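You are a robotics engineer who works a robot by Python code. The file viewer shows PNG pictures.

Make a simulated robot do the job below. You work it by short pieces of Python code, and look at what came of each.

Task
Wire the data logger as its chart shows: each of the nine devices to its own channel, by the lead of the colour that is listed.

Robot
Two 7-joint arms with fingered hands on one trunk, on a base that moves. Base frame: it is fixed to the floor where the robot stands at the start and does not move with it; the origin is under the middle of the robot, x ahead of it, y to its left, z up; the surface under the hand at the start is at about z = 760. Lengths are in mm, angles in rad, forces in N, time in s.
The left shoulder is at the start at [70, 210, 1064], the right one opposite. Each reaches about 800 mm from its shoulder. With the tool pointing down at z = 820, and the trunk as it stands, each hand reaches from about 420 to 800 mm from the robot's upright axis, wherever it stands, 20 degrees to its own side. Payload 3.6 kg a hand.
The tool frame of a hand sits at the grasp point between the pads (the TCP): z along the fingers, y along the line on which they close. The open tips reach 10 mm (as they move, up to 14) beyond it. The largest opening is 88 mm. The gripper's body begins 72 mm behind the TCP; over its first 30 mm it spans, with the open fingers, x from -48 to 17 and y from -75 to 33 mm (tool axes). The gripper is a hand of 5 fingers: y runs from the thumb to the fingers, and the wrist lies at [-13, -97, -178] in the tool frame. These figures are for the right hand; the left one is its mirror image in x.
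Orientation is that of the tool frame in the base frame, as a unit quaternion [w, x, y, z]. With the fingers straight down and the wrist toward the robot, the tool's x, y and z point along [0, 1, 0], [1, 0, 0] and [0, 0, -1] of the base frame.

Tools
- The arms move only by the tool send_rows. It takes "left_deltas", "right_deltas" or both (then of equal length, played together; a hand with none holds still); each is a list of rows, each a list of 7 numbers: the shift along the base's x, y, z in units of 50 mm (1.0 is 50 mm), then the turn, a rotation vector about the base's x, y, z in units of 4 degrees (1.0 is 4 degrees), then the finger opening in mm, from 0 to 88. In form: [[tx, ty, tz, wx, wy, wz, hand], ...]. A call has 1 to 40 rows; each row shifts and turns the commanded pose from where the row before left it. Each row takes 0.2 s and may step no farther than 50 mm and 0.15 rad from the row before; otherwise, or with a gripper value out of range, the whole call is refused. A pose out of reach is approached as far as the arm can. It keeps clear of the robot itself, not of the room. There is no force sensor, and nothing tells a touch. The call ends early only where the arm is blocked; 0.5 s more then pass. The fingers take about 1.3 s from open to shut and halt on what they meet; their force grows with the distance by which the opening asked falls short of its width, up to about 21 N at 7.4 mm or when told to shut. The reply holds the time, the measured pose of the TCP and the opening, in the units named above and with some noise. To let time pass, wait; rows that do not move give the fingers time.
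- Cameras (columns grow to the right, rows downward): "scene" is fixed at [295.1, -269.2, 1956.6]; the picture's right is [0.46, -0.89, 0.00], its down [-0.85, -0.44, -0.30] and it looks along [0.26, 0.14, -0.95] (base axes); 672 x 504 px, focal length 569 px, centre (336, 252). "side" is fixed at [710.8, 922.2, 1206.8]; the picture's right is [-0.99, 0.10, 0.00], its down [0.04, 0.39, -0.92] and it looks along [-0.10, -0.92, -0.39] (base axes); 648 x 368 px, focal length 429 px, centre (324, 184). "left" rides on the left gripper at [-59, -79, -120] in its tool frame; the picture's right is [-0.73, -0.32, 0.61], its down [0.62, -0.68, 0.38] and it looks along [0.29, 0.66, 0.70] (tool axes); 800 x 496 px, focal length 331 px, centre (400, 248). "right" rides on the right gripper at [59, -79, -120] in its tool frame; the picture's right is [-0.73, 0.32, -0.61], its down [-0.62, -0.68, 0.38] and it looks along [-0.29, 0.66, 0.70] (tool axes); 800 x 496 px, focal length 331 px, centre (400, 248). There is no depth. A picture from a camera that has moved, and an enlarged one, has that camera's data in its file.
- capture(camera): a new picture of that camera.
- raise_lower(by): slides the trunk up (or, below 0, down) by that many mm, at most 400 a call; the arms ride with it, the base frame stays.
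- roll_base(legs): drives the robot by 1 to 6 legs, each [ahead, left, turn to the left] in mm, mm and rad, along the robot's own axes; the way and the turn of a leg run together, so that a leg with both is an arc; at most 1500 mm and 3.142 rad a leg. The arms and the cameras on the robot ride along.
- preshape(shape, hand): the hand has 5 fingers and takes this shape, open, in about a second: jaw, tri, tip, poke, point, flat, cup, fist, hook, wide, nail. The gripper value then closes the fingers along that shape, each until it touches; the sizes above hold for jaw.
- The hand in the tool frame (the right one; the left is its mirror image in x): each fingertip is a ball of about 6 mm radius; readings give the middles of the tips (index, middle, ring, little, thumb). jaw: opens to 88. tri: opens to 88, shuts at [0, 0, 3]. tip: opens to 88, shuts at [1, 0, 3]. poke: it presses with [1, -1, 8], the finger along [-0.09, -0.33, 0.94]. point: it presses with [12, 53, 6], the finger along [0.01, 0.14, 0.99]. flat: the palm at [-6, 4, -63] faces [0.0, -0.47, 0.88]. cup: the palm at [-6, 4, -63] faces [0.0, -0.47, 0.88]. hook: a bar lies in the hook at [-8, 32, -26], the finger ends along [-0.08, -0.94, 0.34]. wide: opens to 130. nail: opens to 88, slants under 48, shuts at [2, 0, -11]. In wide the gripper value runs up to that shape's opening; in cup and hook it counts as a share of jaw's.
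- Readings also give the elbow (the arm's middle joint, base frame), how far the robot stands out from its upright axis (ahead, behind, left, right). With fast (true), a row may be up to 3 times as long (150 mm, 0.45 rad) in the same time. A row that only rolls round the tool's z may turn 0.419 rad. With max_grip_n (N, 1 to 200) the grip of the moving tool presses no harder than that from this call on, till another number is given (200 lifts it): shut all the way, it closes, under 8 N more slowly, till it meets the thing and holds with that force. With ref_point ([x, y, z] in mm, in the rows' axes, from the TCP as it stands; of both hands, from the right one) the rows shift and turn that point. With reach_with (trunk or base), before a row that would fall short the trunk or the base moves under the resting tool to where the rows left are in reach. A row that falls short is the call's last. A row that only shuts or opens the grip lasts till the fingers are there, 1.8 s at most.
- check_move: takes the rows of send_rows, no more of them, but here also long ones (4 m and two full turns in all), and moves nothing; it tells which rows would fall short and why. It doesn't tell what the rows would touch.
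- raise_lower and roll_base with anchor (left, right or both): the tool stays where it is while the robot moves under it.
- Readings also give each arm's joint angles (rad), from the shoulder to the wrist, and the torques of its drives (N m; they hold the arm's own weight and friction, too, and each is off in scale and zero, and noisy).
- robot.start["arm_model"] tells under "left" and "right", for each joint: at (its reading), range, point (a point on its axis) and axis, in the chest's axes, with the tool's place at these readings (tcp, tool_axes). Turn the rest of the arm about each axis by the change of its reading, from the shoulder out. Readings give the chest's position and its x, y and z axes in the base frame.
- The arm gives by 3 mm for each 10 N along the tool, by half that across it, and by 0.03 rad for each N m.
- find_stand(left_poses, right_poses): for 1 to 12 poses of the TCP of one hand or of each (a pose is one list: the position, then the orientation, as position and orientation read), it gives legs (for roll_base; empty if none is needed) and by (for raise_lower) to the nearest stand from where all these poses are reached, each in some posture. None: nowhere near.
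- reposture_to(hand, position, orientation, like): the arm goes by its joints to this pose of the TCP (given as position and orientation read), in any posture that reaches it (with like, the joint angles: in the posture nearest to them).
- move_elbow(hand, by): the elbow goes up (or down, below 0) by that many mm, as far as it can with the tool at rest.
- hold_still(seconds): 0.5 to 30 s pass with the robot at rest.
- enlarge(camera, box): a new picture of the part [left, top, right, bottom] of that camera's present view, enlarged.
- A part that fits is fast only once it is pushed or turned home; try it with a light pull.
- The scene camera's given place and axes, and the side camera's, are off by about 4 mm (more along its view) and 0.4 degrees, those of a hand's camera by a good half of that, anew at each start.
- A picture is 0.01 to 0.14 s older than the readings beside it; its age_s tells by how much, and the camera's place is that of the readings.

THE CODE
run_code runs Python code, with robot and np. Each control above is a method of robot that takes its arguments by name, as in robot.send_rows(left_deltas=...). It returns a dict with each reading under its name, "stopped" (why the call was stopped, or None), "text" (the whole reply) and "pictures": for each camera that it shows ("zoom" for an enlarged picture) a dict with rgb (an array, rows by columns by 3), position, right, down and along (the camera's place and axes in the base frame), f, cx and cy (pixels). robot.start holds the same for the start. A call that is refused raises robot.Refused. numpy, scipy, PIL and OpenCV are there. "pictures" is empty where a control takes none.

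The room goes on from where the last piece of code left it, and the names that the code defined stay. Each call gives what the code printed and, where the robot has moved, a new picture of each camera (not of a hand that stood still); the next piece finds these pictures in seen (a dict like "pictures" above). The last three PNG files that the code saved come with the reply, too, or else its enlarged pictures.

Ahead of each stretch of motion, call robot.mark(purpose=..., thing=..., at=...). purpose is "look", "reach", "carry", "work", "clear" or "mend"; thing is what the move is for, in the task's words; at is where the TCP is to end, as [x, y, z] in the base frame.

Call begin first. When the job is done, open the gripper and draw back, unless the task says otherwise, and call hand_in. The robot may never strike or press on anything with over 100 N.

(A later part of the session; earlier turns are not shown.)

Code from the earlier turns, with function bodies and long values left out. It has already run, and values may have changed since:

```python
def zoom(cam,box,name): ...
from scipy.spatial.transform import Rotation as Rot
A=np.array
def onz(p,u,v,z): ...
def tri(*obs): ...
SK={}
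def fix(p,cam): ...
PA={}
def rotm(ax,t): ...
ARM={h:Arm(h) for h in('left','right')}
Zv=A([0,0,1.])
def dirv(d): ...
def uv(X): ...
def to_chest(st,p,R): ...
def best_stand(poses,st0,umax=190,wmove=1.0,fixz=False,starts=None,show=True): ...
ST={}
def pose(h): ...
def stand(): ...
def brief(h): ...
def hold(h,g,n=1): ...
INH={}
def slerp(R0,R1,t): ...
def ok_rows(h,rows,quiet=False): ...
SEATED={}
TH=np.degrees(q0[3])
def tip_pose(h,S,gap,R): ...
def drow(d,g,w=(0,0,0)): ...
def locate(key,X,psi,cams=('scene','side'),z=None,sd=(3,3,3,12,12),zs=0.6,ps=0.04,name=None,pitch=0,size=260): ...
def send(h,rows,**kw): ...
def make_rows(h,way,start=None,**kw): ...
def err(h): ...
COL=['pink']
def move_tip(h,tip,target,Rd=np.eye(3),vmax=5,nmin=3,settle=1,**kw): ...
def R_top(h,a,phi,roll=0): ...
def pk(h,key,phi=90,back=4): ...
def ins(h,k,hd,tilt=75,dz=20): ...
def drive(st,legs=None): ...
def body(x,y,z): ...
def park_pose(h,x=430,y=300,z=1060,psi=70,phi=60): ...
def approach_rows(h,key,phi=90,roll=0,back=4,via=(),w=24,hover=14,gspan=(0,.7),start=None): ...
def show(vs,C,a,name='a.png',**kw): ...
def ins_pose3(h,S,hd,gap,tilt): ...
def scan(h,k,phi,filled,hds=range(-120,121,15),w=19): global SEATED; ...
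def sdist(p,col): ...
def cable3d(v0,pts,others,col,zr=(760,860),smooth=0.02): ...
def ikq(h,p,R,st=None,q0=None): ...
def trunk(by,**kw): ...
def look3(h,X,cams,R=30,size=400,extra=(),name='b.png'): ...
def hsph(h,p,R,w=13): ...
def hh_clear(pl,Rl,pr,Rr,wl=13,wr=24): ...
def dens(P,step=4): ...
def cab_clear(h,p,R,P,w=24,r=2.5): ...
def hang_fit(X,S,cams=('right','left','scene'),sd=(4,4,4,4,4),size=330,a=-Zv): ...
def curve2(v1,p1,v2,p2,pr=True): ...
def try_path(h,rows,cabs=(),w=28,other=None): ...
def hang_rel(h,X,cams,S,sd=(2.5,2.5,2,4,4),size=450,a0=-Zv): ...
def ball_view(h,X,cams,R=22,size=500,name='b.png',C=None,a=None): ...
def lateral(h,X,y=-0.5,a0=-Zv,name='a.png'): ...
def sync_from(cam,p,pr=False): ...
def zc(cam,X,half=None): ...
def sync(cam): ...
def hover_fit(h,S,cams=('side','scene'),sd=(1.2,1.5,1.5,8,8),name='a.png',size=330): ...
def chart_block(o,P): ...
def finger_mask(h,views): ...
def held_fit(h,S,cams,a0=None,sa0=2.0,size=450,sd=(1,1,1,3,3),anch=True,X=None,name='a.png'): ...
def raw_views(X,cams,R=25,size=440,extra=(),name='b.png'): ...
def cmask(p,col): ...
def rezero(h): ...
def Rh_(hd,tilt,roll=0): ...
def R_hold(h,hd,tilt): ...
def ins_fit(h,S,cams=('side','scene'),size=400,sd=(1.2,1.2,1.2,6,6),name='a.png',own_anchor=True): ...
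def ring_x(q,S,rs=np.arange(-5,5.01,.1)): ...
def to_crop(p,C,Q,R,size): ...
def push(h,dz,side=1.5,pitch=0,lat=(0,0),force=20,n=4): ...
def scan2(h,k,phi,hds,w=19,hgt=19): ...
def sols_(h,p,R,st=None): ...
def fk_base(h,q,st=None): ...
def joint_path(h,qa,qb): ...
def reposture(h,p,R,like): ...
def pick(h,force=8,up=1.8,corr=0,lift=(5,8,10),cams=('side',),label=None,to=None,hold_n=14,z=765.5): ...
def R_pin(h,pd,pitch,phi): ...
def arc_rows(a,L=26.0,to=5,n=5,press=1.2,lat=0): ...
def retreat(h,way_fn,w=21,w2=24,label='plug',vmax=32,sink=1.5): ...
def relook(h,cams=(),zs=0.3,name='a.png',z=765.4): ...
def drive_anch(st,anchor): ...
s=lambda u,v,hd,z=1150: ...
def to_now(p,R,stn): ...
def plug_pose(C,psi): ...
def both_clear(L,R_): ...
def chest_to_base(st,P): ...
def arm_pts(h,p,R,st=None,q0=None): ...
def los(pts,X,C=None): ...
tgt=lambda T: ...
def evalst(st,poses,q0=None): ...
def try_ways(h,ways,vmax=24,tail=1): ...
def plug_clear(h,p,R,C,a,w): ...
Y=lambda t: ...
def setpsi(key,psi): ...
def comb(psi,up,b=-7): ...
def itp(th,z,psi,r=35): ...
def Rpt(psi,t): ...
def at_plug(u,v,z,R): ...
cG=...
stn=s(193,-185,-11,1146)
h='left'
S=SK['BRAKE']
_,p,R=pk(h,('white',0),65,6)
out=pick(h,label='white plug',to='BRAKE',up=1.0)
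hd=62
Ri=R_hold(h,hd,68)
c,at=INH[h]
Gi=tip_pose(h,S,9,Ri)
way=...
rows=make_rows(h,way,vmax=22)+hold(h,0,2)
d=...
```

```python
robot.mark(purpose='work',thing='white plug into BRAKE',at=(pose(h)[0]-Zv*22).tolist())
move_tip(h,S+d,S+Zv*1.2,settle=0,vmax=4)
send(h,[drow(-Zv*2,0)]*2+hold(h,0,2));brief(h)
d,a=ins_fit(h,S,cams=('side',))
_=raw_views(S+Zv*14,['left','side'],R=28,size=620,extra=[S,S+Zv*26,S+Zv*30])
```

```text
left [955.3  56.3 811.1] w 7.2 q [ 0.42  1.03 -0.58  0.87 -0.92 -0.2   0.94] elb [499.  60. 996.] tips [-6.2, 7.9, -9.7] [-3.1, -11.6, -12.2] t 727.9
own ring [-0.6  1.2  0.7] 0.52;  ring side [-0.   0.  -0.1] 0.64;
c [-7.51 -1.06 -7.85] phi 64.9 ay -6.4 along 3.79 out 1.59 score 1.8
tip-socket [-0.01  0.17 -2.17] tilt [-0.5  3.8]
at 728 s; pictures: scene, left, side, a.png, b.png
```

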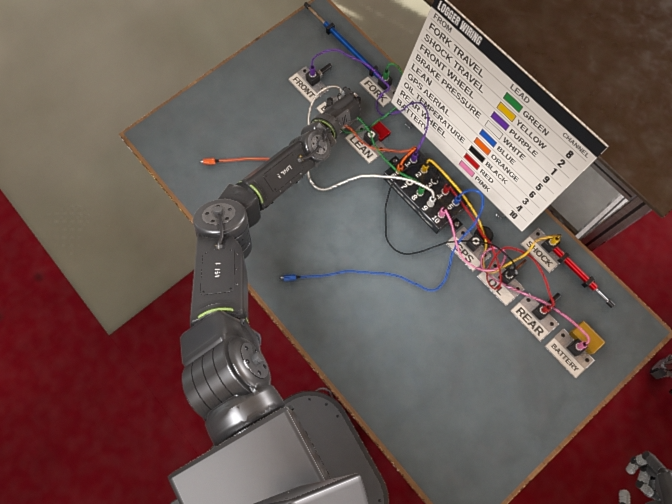

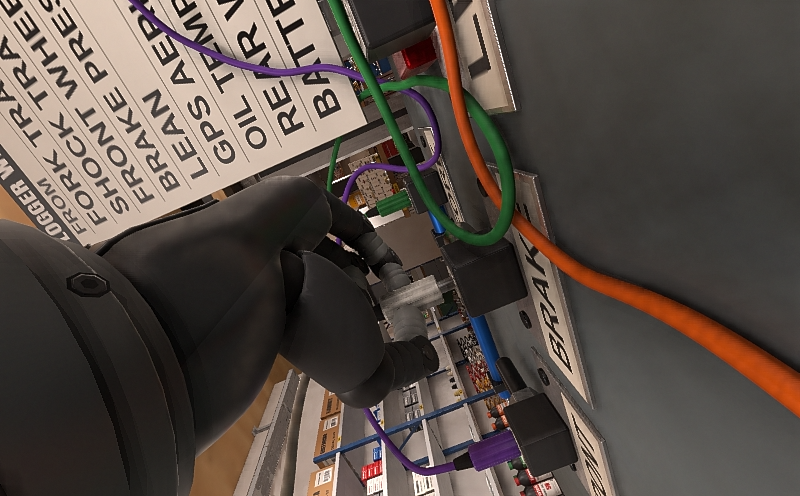

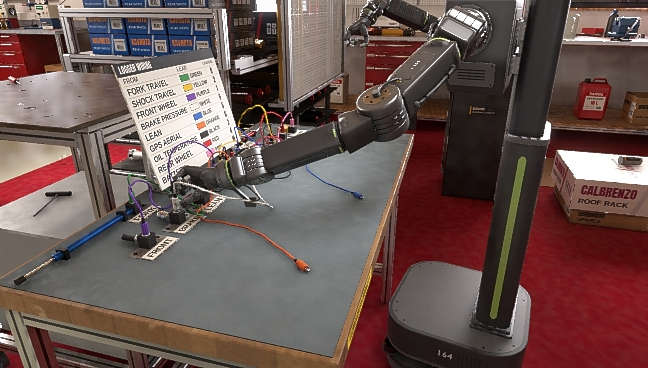

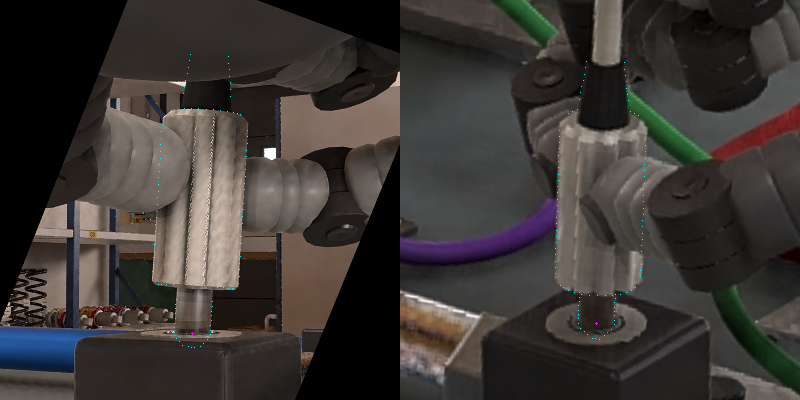

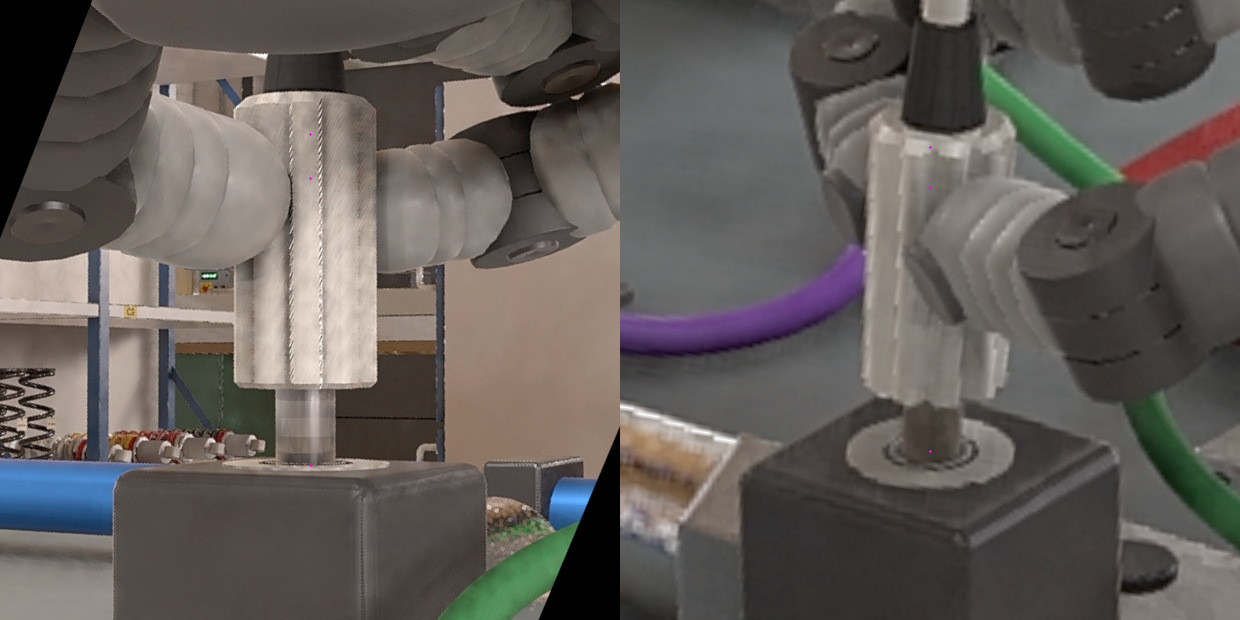

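```python
push(h,9,side=0,lat=(-0.2,0.8),n=5,force=17)
brief(h)
_=raw_views(S+Zv*14,['left','side'],R=28,size=620,extra=[S,S+Zv*26,S+Zv*30])
```

```text
dF [-8.  -3.4  8.5] [-2.57  2.39  5.27]
left [955.   58.7 806.1] w 7.2 q [ 0.41  0.99 -0.5   0.82 -1.05 -0.17  0.99] elb [499.  54. 987.] tips [-3.0, 8.4, -11.5] [-1.3, -10.9, -13.4] t 730.0
at 730 s; pictures: scene, left, side, b.png
```

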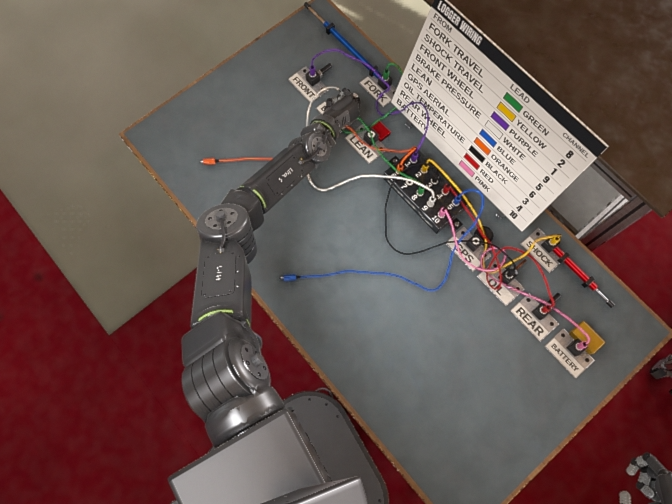

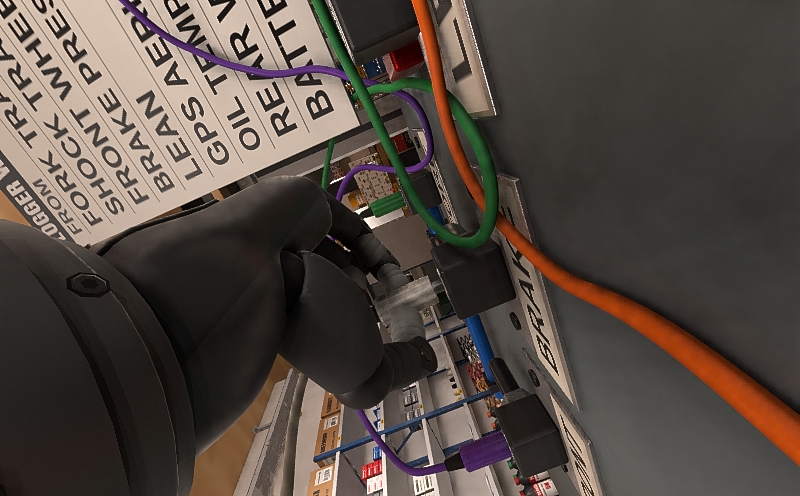

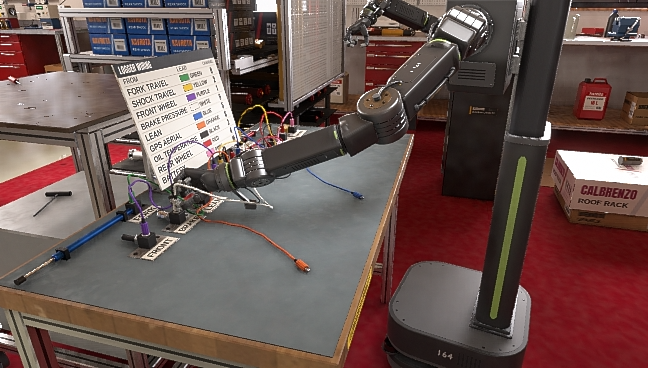

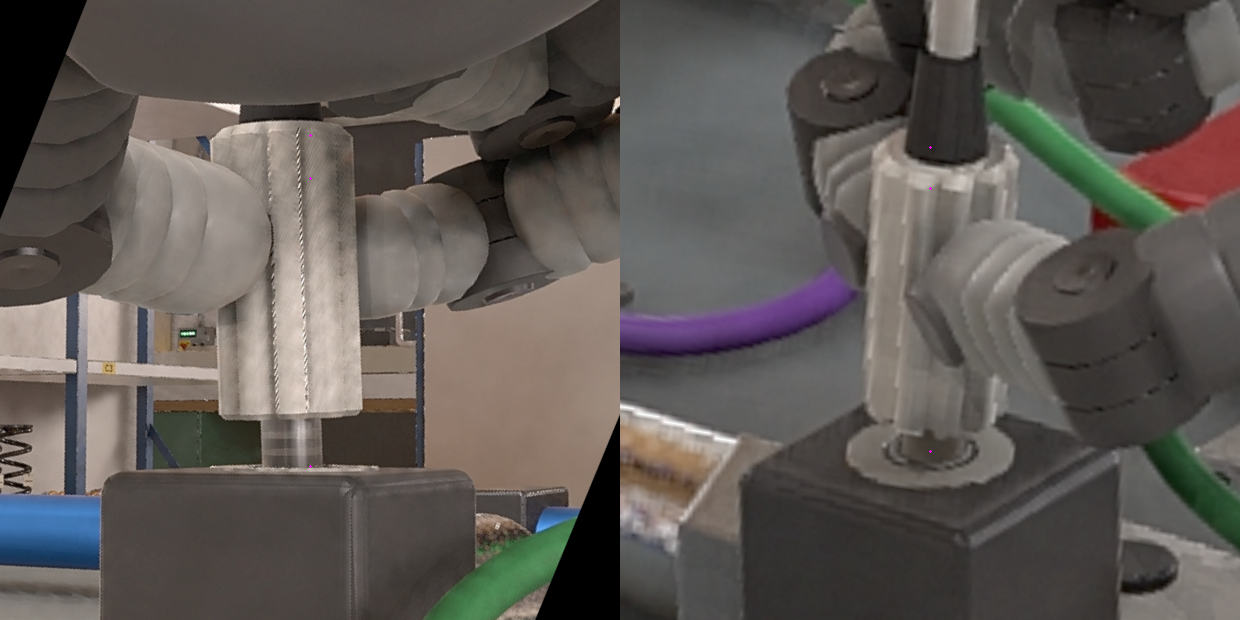

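```python
push(h,6.2,side=0,lat=(1.9,-0.4),n=4,force=18)
brief(h)
_=raw_views(S+Zv*14,['left','side'],R=28,size=620,extra=[S,S+Zv*26,S+Zv*30])
```

```text
dF [-5.7 -0.8  2.9] [-2.28  1.27  6.97]
left [956.9  56.5 801.6] w 6.6 q [ 0.42  0.94 -0.43  0.78 -1.19 -0.13  1.05] elb [497.  43. 976.] tips [-3.0, 8.4, -11.5] [-1.3, -10.9, -13.4] t 731.2
at 731 s; pictures: scene, left, side, b.png
```

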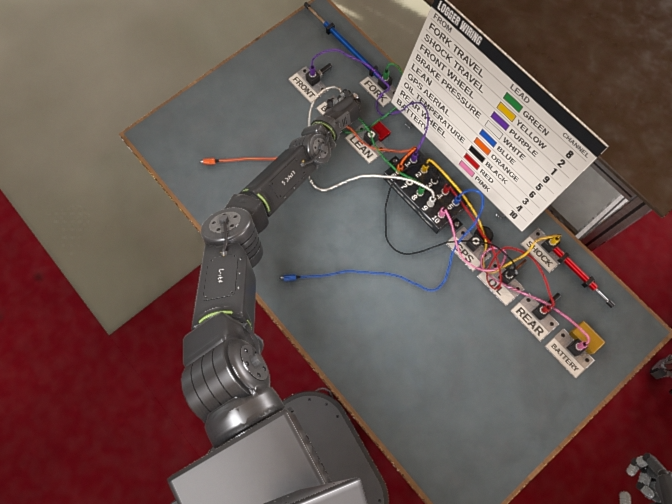

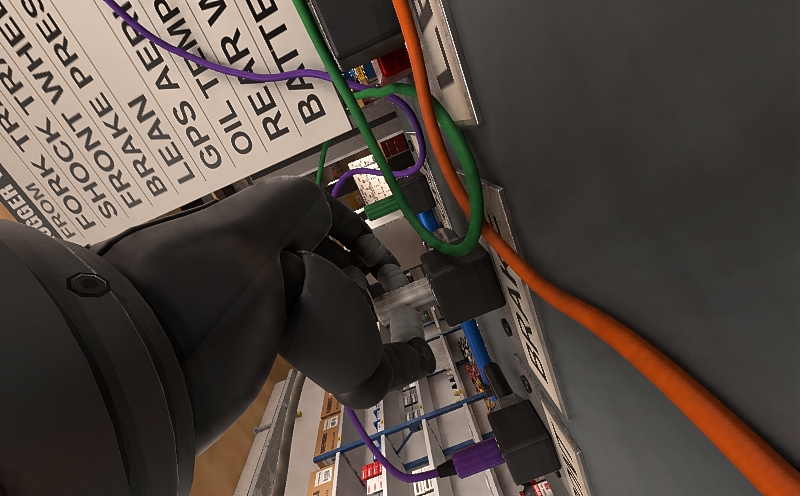

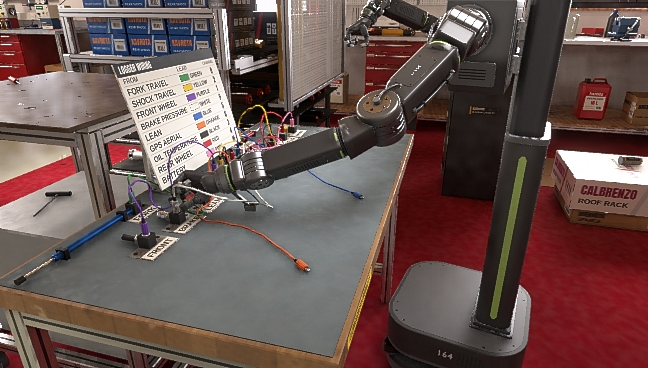

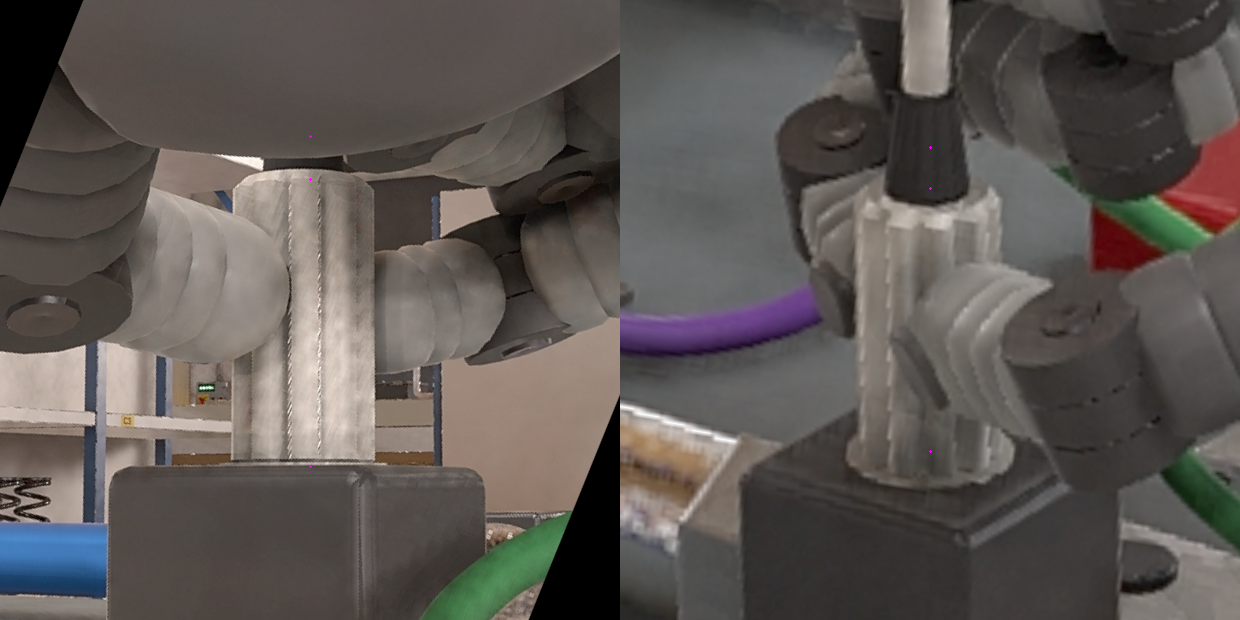

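```python
SEATED['BRAKE']='white'
for hd_ in(-50,-30,-10):
    P_=[pk('right',('blue',1),65,6),ins('right','LEAN',hd_,68),pk('left',('orange',1),65,6)]
    print(hd_);st,Q=best_stand(P_,stand(),umax=192,wmove=0.3,starts=[s(150,450,-15),s(150,300,10)])
P_=[pk('right',('blue',1),65,6),ins('right','LEAN',-20,68),pk('right',('orange',1),65,6)]
st,Q=best_stand(P_,stand(),umax=192,wmove=0.3,starts=[s(150,450,-15),s(150,300,10)])
zs=zoom('scene',[285,70,445,215],'a');zd=zoom('side',[160,135,290,225],'b')
```

```text
-50
stand [ 355.  370.  -33. 1163.] uv [192.1 475.6] rel -11 cost 1.01
   right [ 0.64  1.14 -1.18  1.63  2.02 -0.96 -0.92] margin 0.45 elbow z 1044
   right [ 0.92  0.13 -1.37  0.99 -0.43 -0.83  0.33] margin 0.53 elbow z 977
   left [ 1.22  0.56 -1.88  1.55  2.11 -1.11 -1.16] margin 0.31 elbow z 1057
-30
stand [ 345.  346.  -37. 1166.] uv [192.1 449.5] rel -15 cost 0.87
   right [ 0.75  1.04 -1.29  1.64  1.96 -0.93 -0.84] margin 0.48 elbow z 1036
   right [ 0.92  0.14 -1.39  0.98 -0.48 -0.43  0.27] margin 0.54 elbow z 982
   left [ 1.19  0.72 -1.87  1.64  2.07 -1.09 -1.17] margin 0.32 elbow z 1063
-10
stand [ 333.  317.  -37. 1148.] uv [192.1 418. ] rel -15 cost 0.91
   right [ 0.78  1.03 -1.31  1.76  1.89 -0.89 -0.69] margin 0.52 elbow z 1021
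   right [ 0.85  0.15 -1.12  0.97  1.12 -0.14 -1.64] margin 0.55 elbow z 952
   left [ 1.25  0.83 -1.9   1.72  2.09 -1.11 -1.2 ] margin 0.3 elbow z 1063
stand [ 175.  192.   -3. 1152.] uv [ 91.7 243.3] rel 19 cost 0.16
   right [ 0.08  1.19 -0.67  1.97  1.52 -0.61 -0.14] margin 0.54 elbow z 1020
   right [ 0.86  0.34 -1.03  0.91 -0.43 -0.46  0.12] margin 0.74 elbow z 965
   right [ 0.88  0.29 -1.33  1.36  1.03 -0.7   0.51] margin 0.7 elbow z 964
at 731 s; pictures: a.png, b.png
```

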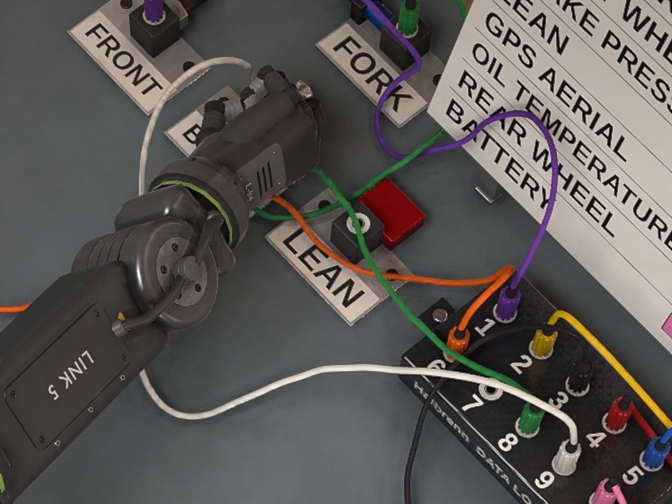

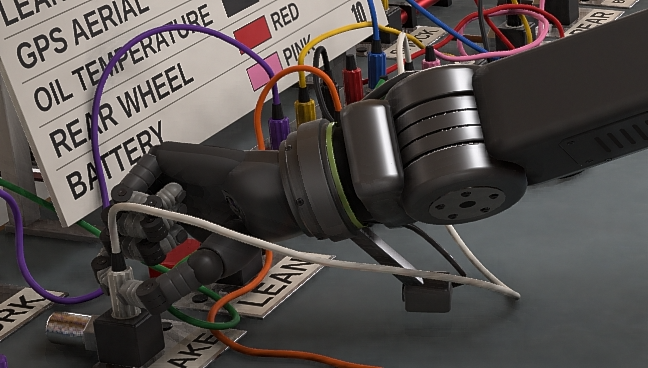

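```python
cW=curve2(zs,[(250,68),(225,60),(185,76),(155,110),(143,160),(141,195),(143,370),(158,402),(188,417)],zd,[(113,250),(113,215),(135,207),(180,217),(230,235),(290,255),(350,267),(420,275),(480,285),(518,297)])
p,R=pose(h);b=hsph(h,p,R,24)
print('cam',uv(b[27,:3]),uv(b[28,:3]),'wrist',uv(b[26,:3]),'lens',uv(p+R@A([-59,-79,-120])))
print(uv(tri((zs,143,370),(zd,495,289))[0]),uv(onz(zs,188,417,761)))
for z in(780,790,800): print(z,uv(onz(zd,425,276,z)))
X,_=tri((zs,215,410),(zd,500,283));print(uv(X),_);X,_=tri((zs,270,388),(zd,455,232));print(uv(X),_)
```

```text
[[855, 406, 845], [844, 418, 851], [814, 422, 858], [786, 419, 851], [763, 404, 836], [749, 390, 825], [683, 312, 780], [679, 293, 768], [690, 275, 759]] res [2.8 1.2 0.2 0.1 0.5 0.1 0.4 1.4 1.1]
cam [721.8 325.4 782.4] [734.3 326.5 806.2] wrist [698.8 318.  871.5] lens [733.2 329.6 784.6]
[682.5 311.8 780.5] [688.9 274.4 761. ]
780 [727.  306.2 780. ]
790 [717.4 325.3 790. ]
800 [707.9 344.3 800. ]
[702.6 265.7 761.1] [2.99, 2.99]
[735.8 247.9 781.5] [1.17, 1.17]
at 731 s; pictures: none, as the robot has not moved
```

```python
zs=zoom('scene',[430,190,540,295],'a');zr=zoom('right',[225,95,335,205],'b');zd=zoom('side',[235,100,310,160],'c')
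```

```text
at 731 s; pictures: a.png, b.png, c.png
```

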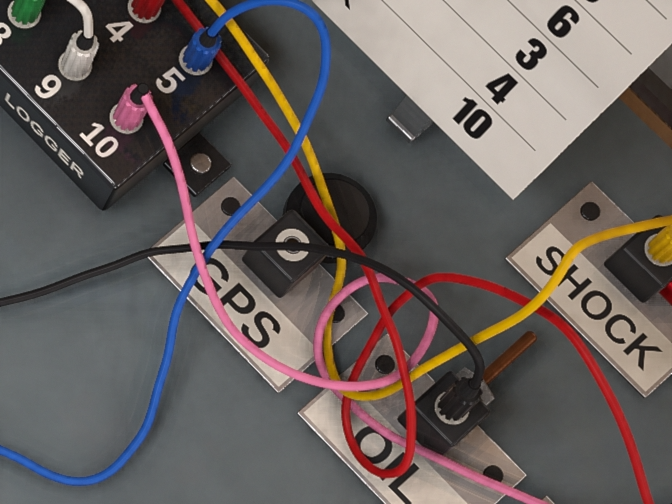

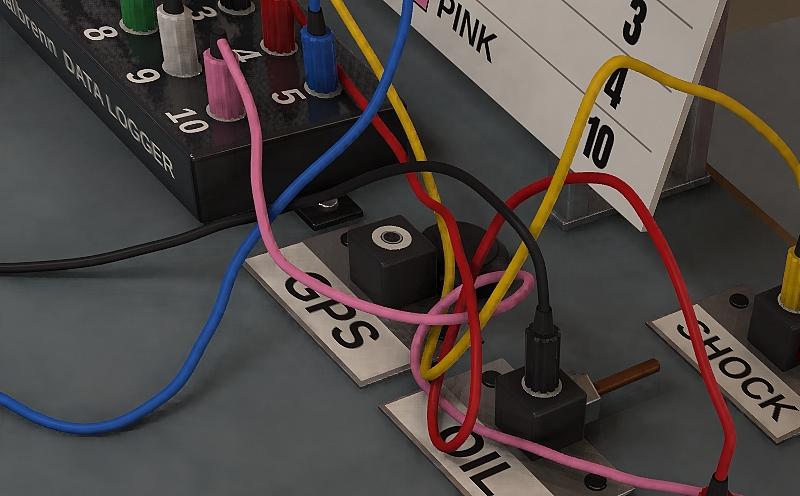

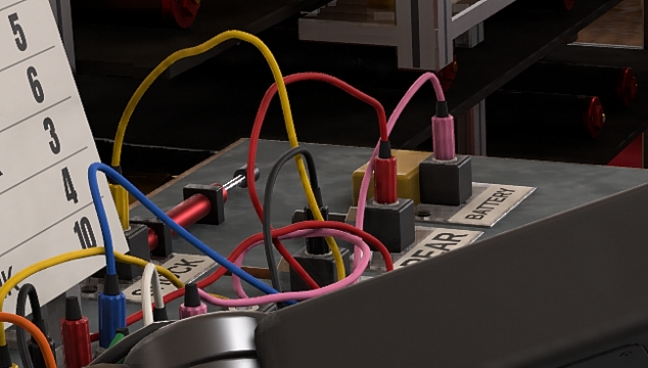

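```python
stA=s(190,440,-15,1150)
def bodyA(st,x,y,z): return A([st[0],st[1],0])+dirv(st[2])*x+dirv(st[2]+90)*y+Zv*z
for x,y,z,psi in[(520,230,1080,270),(450,150,1000,220),(400,60,1000,220),(420,100,1150,240),(480,150,1200,250),(380,50,950,200),(450,30,1100,240)]:
    p=bodyA(stA,x,y,z);R=R_top('left',dirv(stA[2]+psi),60)
    q,e=ARM['left'].ik(*to_chest(stA,p,R),A([0.9,0.9,-0.9,1.8,1.5,-1.0,0.3]),it=100)[:2]
    P=ARM['left'].fk(q)[3];Rz=rotm(Zv,np.radians(stA[2]));pts=A([Rz@P[i]+[stA[0],stA[1],stA[3]] for i in(1,3,5)]+[p])
    print((x,y,z,psi),np.round(q,2),round(e,1),'uv',np.round(uv(p)),'elbow',np.round(uv(pts[1])),'los',los(pts,SK['LEAN']+Zv*15,A([710.8,922.2,1206.8])))
```

```text
(520, 230, 1080, 270) [ 1.24  1.19 -0.9   1.95  1.48 -1.15  0.9 ] 0.0 uv [ 752.  528. 1080.] elbow [ 510.  858. 1120.] los -29
(450, 150, 1000, 220) [ 1.13  1.03 -1.    1.86  1.94 -1.19  0.01] 0.0 uv [ 664.  468. 1000.] elbow [ 537.  824. 1084.] los -42
(400, 60, 1000, 220) [ 1.13  0.91 -1.05  2.11  1.71 -1.09  0.38] 0.0 uv [ 592.  394. 1000.] elbow [ 557.  794. 1072.] los -40
(420, 100, 1150, 240) [ 1.55  1.   -1.02  2.08  1.82 -1.23  0.79] 0.1 uv [ 622.  428. 1150.] elbow [ 552.  815. 1159.] los 26
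(480, 150, 1200, 250) [ 1.8   1.01 -1.21  1.82  1.88 -1.27  0.73] 0.1 uv [ 692.  461. 1200.] elbow [ 545.  817. 1199.] los 58
(380, 50, 950, 200) [ 1.1   0.81 -1.15  1.98  1.86 -1.16 -0.04] 0.1 uv [570. 390. 950.] elbow [ 566.  768. 1053.] los -50
(450, 30, 1100, 240) [ 1.48  0.79 -1.12  2.03  1.58 -1.15  0.9 ] 0.1 uv [ 632.  352. 1100.] elbow [ 587.  759. 1138.] los 31
at 731 s; pictures: none, as the robot has not moved
```

```python
pp,Rp=park_pose(h,460,120,1170,120,60)
def wf(pm,R0,f):
    R1=rotm(Zv,np.radians(4))@R0;R2=rotm(Zv,np.radians(10))@R0;r_=np.cross(f,Zv)
    return [(pm-f*20+Zv*10,R1),(pm-f*45+r_*8+Zv*55,R2),(pm-f*90+r_*5+Zv*160,slerp(R2,Rp,.25)),(pp,Rp)]
ok=retreat(h,wf,w=20,w2=24,label='white plug in BRAKE',sink=0.5)
_=raw_views(S+Zv*14,['scene','side'],R=45,size=500,extra=[S,S+Zv*26])
```

```text
28 {'BRAKE': (13.6, 17, 0), 'plugBRAKE': (6.2, 0, 0)}
left [ 559.7 -390.9 1170. ] w 23.7 q [ 1.89  1.05 -1.4   1.95  1.99 -1.09  0.63] elb [ 560.   19. 1206.] tips [-2.1, 17.7, -10.2] [-2.1, -18.3, -11.0] t 738.2
at 738 s; pictures: scene, left, side, b.png
```

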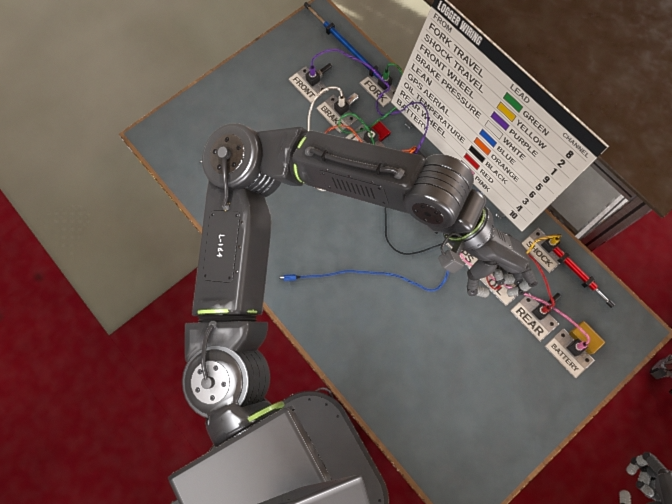

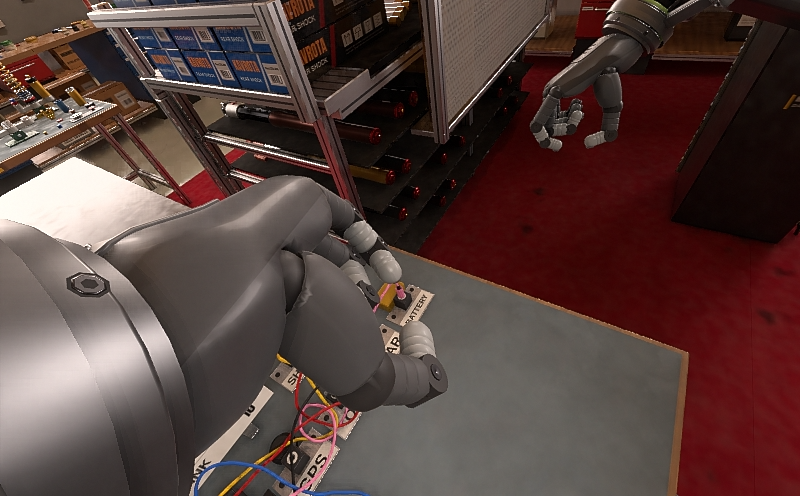

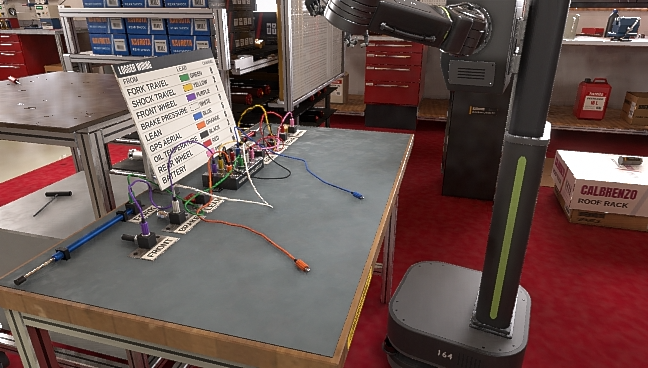

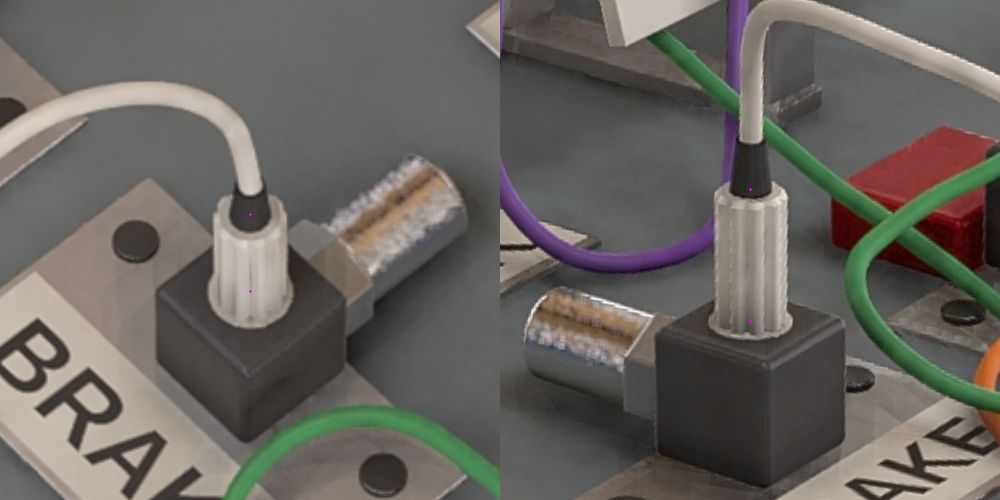

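```python
def chk(hh,stn,poses):
    way=[to_now(p,R,stn) for p,R in poses];rows=make_rows(hh,way,vmax=45,wmax=0.14,grip=24)
    r=robot.check_move(**{hh+'_deltas':rows[:40]});print(hh,len(rows),r['text'].split('\n')[0][:300])
rezero('left');rezero('right')
for stn in(s(180,405,-15,1146),s(170,400,-22,1146)):
    _,p,R=pk('left',('orange',1),65,6);chk('left',stn,[(p+Zv*50,R),(p,R)])
    _,p,R=pk('right',('blue',1),65,6);_,p2,R2=ins('right','LEAN',-20,68)
    chk('right',stn,[(p+Zv*50,R),(p,R),(p+Zv*60,R),(p2+Zv*50,R2),(p2-Zv*10,R2)])
    print(evalst(stn,[pk('left',('orange',1),65,6),pk('right',('blue',1),65,6),ins('right','LEAN',-20,68)]))
print([k for k in ST if 'out' in k or 'stand' in k or 'base' in k],[ST[k] for k in ST if 'out' in k])
```

```text
sync left [0.5  3.08 0.34] [-0.02  0.01  0.23]
sync right [-0.07  1.9   1.06] [0.21 0.18 0.18]
left 14 every row is in reach
right 26 every row is in reach
[([1.05, 0.88, -1.62, 1.69, 1.97, -1.27, -1.17], 0.03), ([0.56, 0.92, -0.98, 1.74, 1.71, -1.06, -0.6], 0.02), ([0.87, 0.05, -1.15, 0.92, -0.1, -0.23, -0.38], 0.01)]
left 13 every row is in reach
right 26 every row is in reach
[([0.91, 1.05, -1.47, 1.75, 1.95, -1.27, -1.18], 0.03), ([0.72, 0.73, -1.11, 1.61, 1.7, -1.12, -0.61], 0.04), ([0.96, -0.25, -1.19, 0.48, 0.25, -0.02, -0.75], 0.06)]
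['stands out', "right joints allow a turn about the tool's z of", "left joints allow a turn about the tool's z of", 'right hand out of reach, approached as far as the arm can'] [[561.0, 267.0, 531.0, 543.0], [1.92, -0.873], [1.222, -1.571], 'row 1']
at 738 s; pictures: scene, side
```

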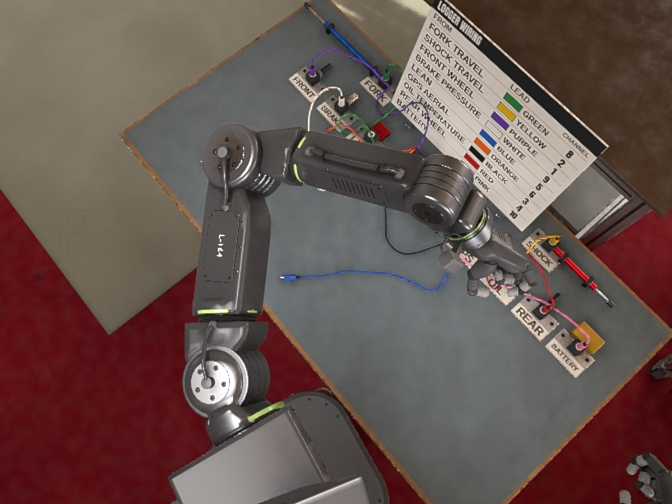

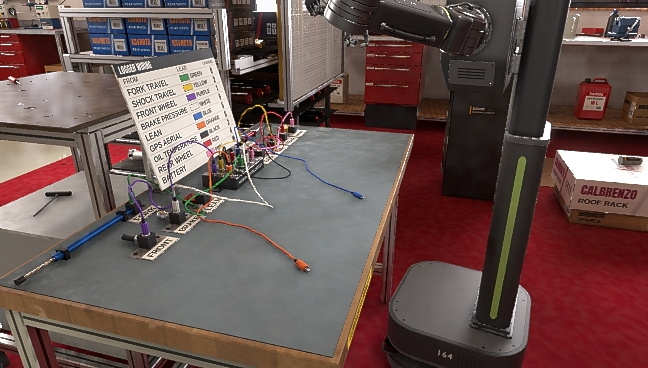

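```python
h='right';COL[0]='blue';S=SK['LEAN']
_,p,R=pk(h,('blue',1),65,6)
robot.mark(purpose='reach',thing='blue plug',at=p.tolist())
drive(s(183,410,-13,1146));rezero(h)
im=locate(('blue',1),PA[('blue',1)][0],TH+143,cams=('side','right'),size=260,name='c.png')
rows=approach_rows(h,('blue',1),65,0,back=6,w=24)
if ok_rows(h,rows):
    send(h,rows+hold(h,24,1));brief(h);relook(h,cams=('side',))
```

```text
stand [186.5 420.4] -12.9 1147.9 [array([-2.65, -2.78, -0.64]), array([-1.69, -1.91, -0.66])]
sync right [ 0.26 -0.39 -0.1 ] [-0.    0.13  0.04]
('blue', 1) uv [505.9 157.6 764.9] psi(table) 142.6 pitch 0.3 score 1.75 176 0.04
10 rows; path {'table': (14.4, 0, 9)} at grasp {'table': (0.6, 0)}
Traceback (most recent call last):
  File "code359", line 8, in <module>
    if ok_rows(h,rows):
       ~~~~~~~^^^^^^^^
  File "code25", line 12, in ok_rows
    c=chk(h,rows[:40]); t=c['text']; good='every row is in reach' in t
TypeError: chk() missing 1 required positional argument: 'poses'
at 742 s; pictures: scene, right, left, side, c.png
```

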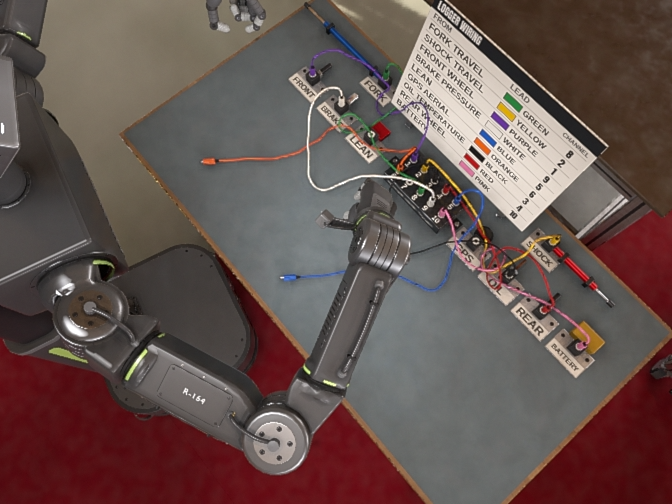

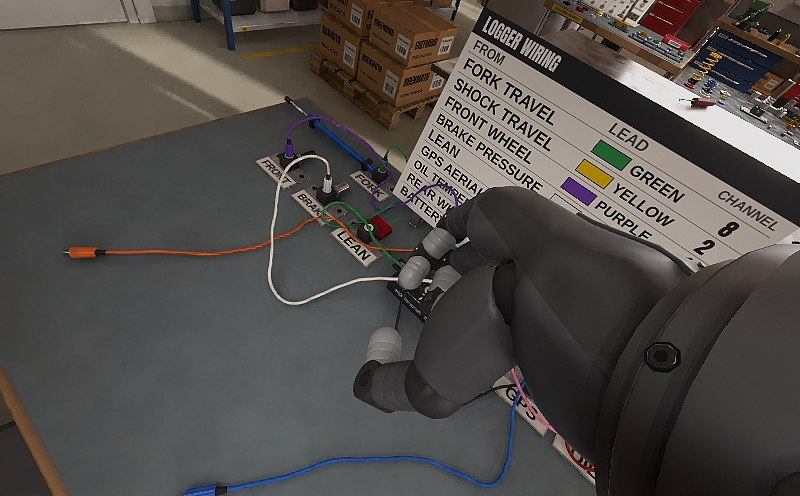

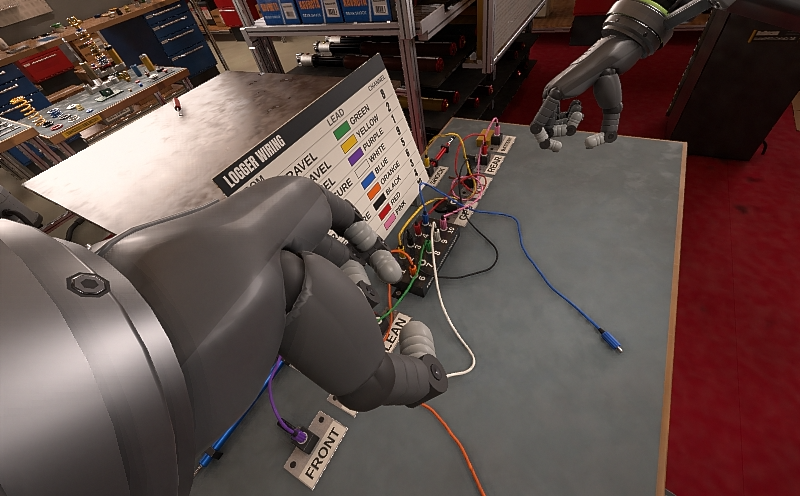

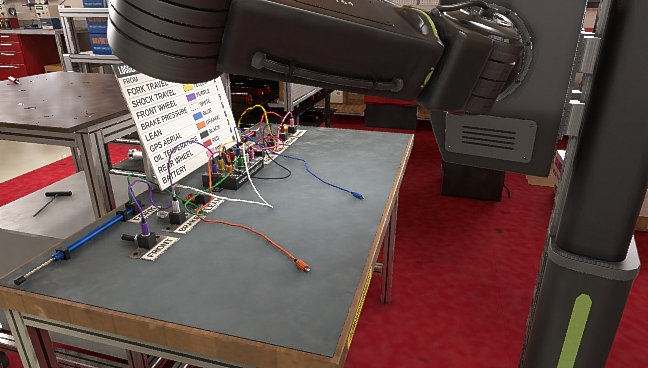

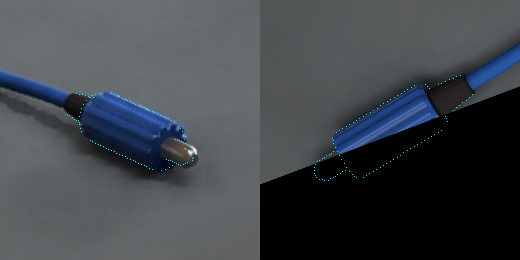

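```python
chk_stand=chk
def chk(h,rows): return robot.check_move(**{h+'_deltas':rows})
zs=zoom('scene',[322,85,412,165],'b');zd=zoom('side',[160,170,250,235],'c')
if ok_rows(h,rows):
    send(h,rows+hold(h,24,1));brief(h);relook(h,cams=('side',))
```

```text
right [528.1 -42.9 770.1] w 23.9 q [ 0.69  1.08 -1.18  1.82  1.84 -0.92 -0.63] elb [ 213. -174. 1020.] tips [2.3, 18.4, -9.5] [1.2, -18.7, -11.7] t 744.4
relook shift [-1.1  0.7 -0.3] dpsi -0.1 score 1.96
at 744 s; pictures: scene, right, side, b.png, c.png, a.png
```

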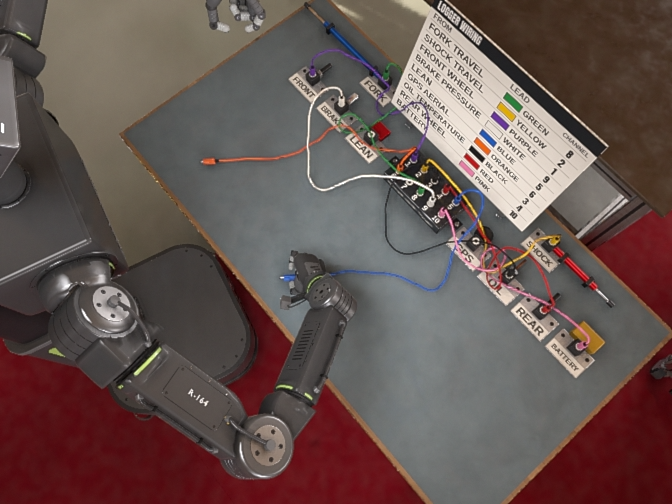

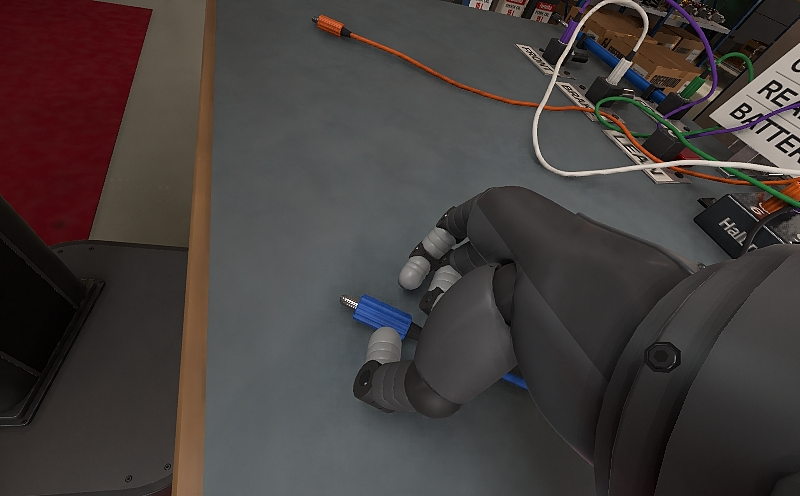

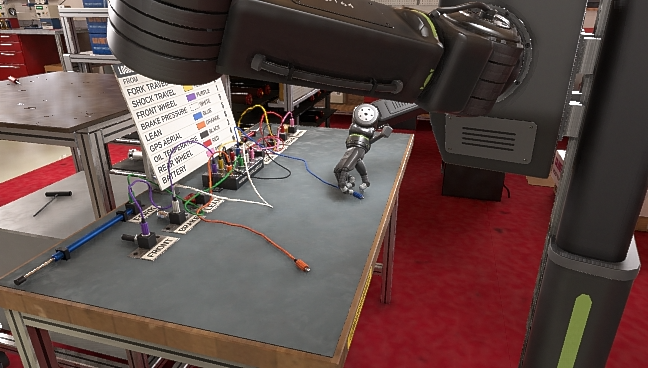

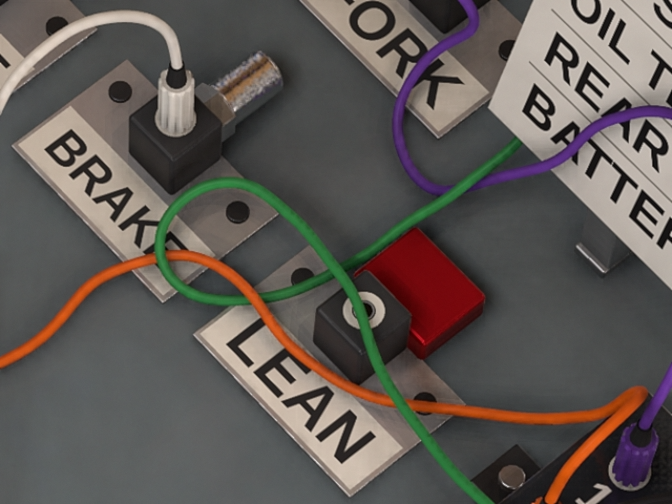

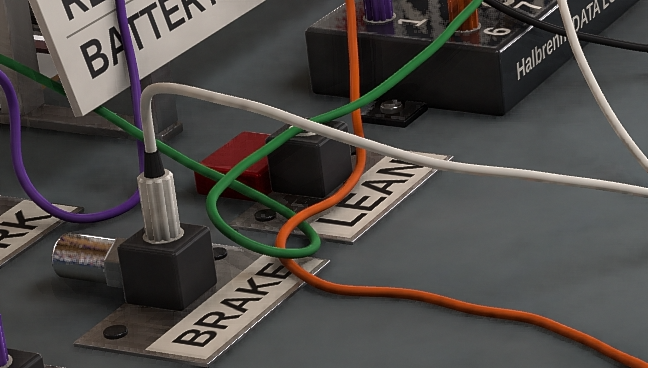

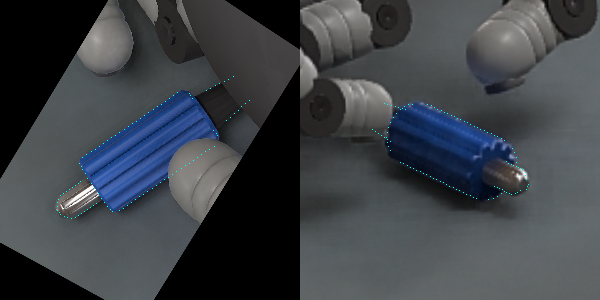

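```python
out=pick(h,label='blue plug',to='LEAN',up=1.3)
cG=curve2(zs,[(480,497),(430,445),(390,392),(372,350),(361,312),(348,285),(310,235),(265,197),(225,184),(185,200),(162,240),(170,278),(205,298),(255,298),(310,283),(370,255),(440,205),(510,150)],
   zd,[(478,0),(455,35),(410,72),(360,103),(320,119),(285,134),(250,160),(220,185),(212,205),(222,228),(255,247),(295,252),(315,244),(305,224),(270,202),(220,177),(165,150),(100,110)])
cW=curve2(zs,[(178,62),(175,35),(155,15),(110,12),(60,35),(20,75),(0,110)],zd,[(152,150),(147,105),(160,87),(200,95),(260,110),(330,131),(400,154),(480,171),(560,180),(647,192)])
print(uv(S))
```

```text
sync right [0. 0. 0.] [0. 0. 0.]
closed err [ 1.62 -1.34  1.01] z [767.6 767. ] dF [0.8 0.8 0.1]
right [530.5 -43.8 756.8] w 9.6 q [ 0.67  1.06 -1.18  1.78  1.84 -0.92 -0.66] elb [ 217. -172. 1013.] tips [3.1, 8.8, -10.5] [1.5, -13.0, -10.4] t 746.6
c [ 6.73 -1.94 -6.77] phi 65.2 ay -2.0 along 5.54 out 2.91 score 1.51
[[838, 214, 790], [838, 241, 789], [842, 267, 789], [849, 284, 788], [856, 299, 786], [860, 310, 786], [865, 336, 782], [861, 357, 786], [854, 371, 786], [841, 380, 777], [827, 375, 770], [820, 363, 766], [825, 349, 764], [840, 337, 764], [859, 328, 765], [882, 321, 769], [912, 316, 776], [942, 312, 788]] res [0.1 0.  0.1 0.2 0.1 0.  0.1 1.9 0.4 0.1 0.  0.1 0.  0.1 0.1 0.3 0.1 0.3]
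[[856, 401, 830], [856, 404, 842], [854, 412, 848], [841, 422, 851], [819, 422, 858], [799, 421, 854], [787, 417, 850]] res [0.2 3.4 6.9 1.7 0.3 0.2 0.2]
[860.7 293.9 787.1]
at 748 s; pictures: scene, right, side, a.png
```

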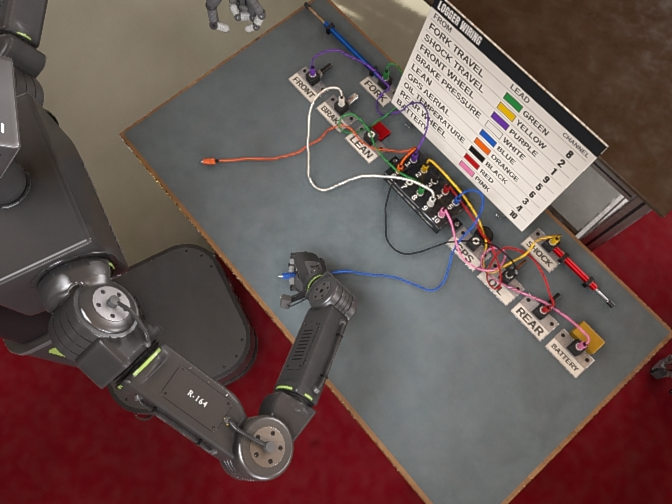

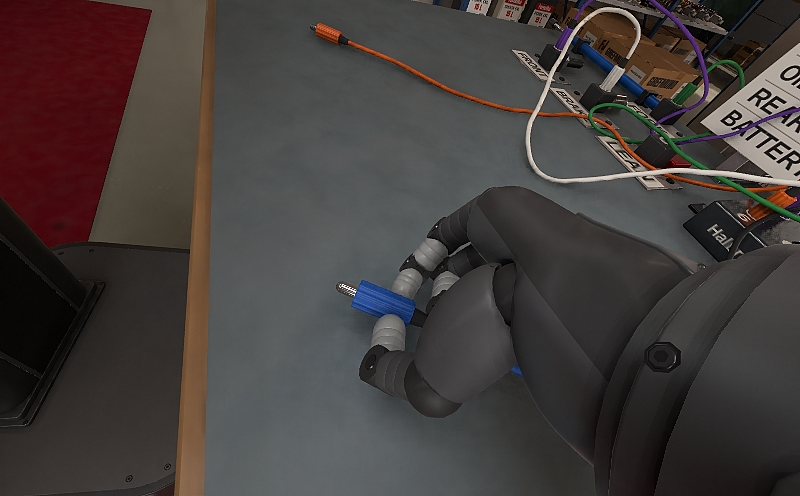

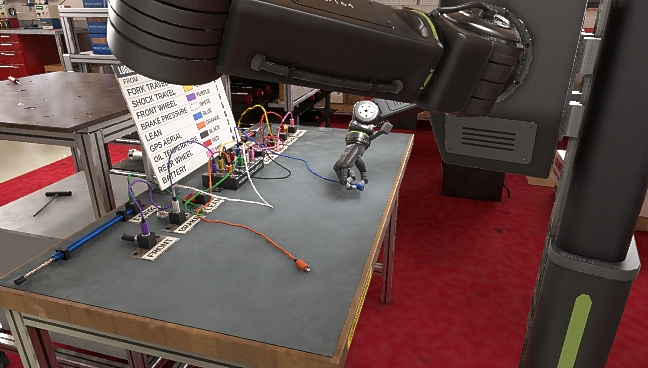

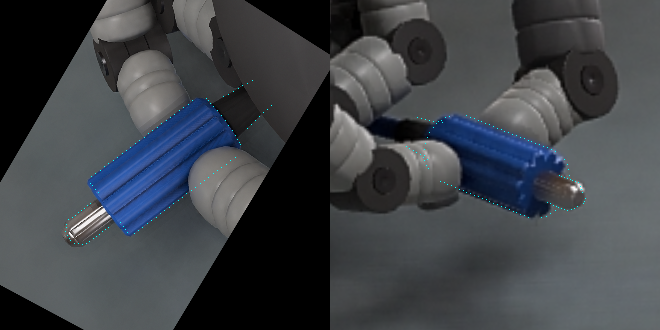

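```python
zsf,zdf=fix(zs,'scene'),fix(zd,'side')
cG=curve2(zsf,[(480,497),(430,445),(390,392),(372,350),(361,312),(348,285),(310,235),(265,197),(225,184),(185,200),(162,240),(170,278),(205,298),(255,298),(310,283),(370,255),(440,205),(510,150)],
   zdf,[(478,0),(455,35),(410,72),(360,103),(320,119),(285,134),(250,160),(220,185),(212,205),(222,228),(255,247),(295,252),(315,244),(305,224),(270,202),(220,177),(165,150),(100,110)])
zs2=fix(zoom('scene',[290,75,450,225],'b'),'scene');zd2=fix(zoom('side',[160,135,290,225],'c'),'side')
_=raw_views(S+Zv*4,['scene','side','right'],R=35,size=420,extra=[S],name='a.png')
```

```text
[[839, 208, 796], [840, 236, 794], [844, 261, 793], [851, 278, 791], [859, 293, 789], [862, 304, 790], [867, 330, 786], [864, 352, 787], [858, 368, 783], [845, 375, 777], [830, 370, 771], [823, 358, 768], [830, 345, 762], [843, 333, 764], [862, 323, 765], [886, 316, 769], [916, 312, 777], [946, 308, 788]] res [0.  0.  0.2 0.  0.1 0.1 0.1 0.1 0.1 0.4 0.3 0.2 0.1 0.4 0.4 0.3 0.1 0.1]
at 748 s; pictures: b.png, c.png, a.png
```

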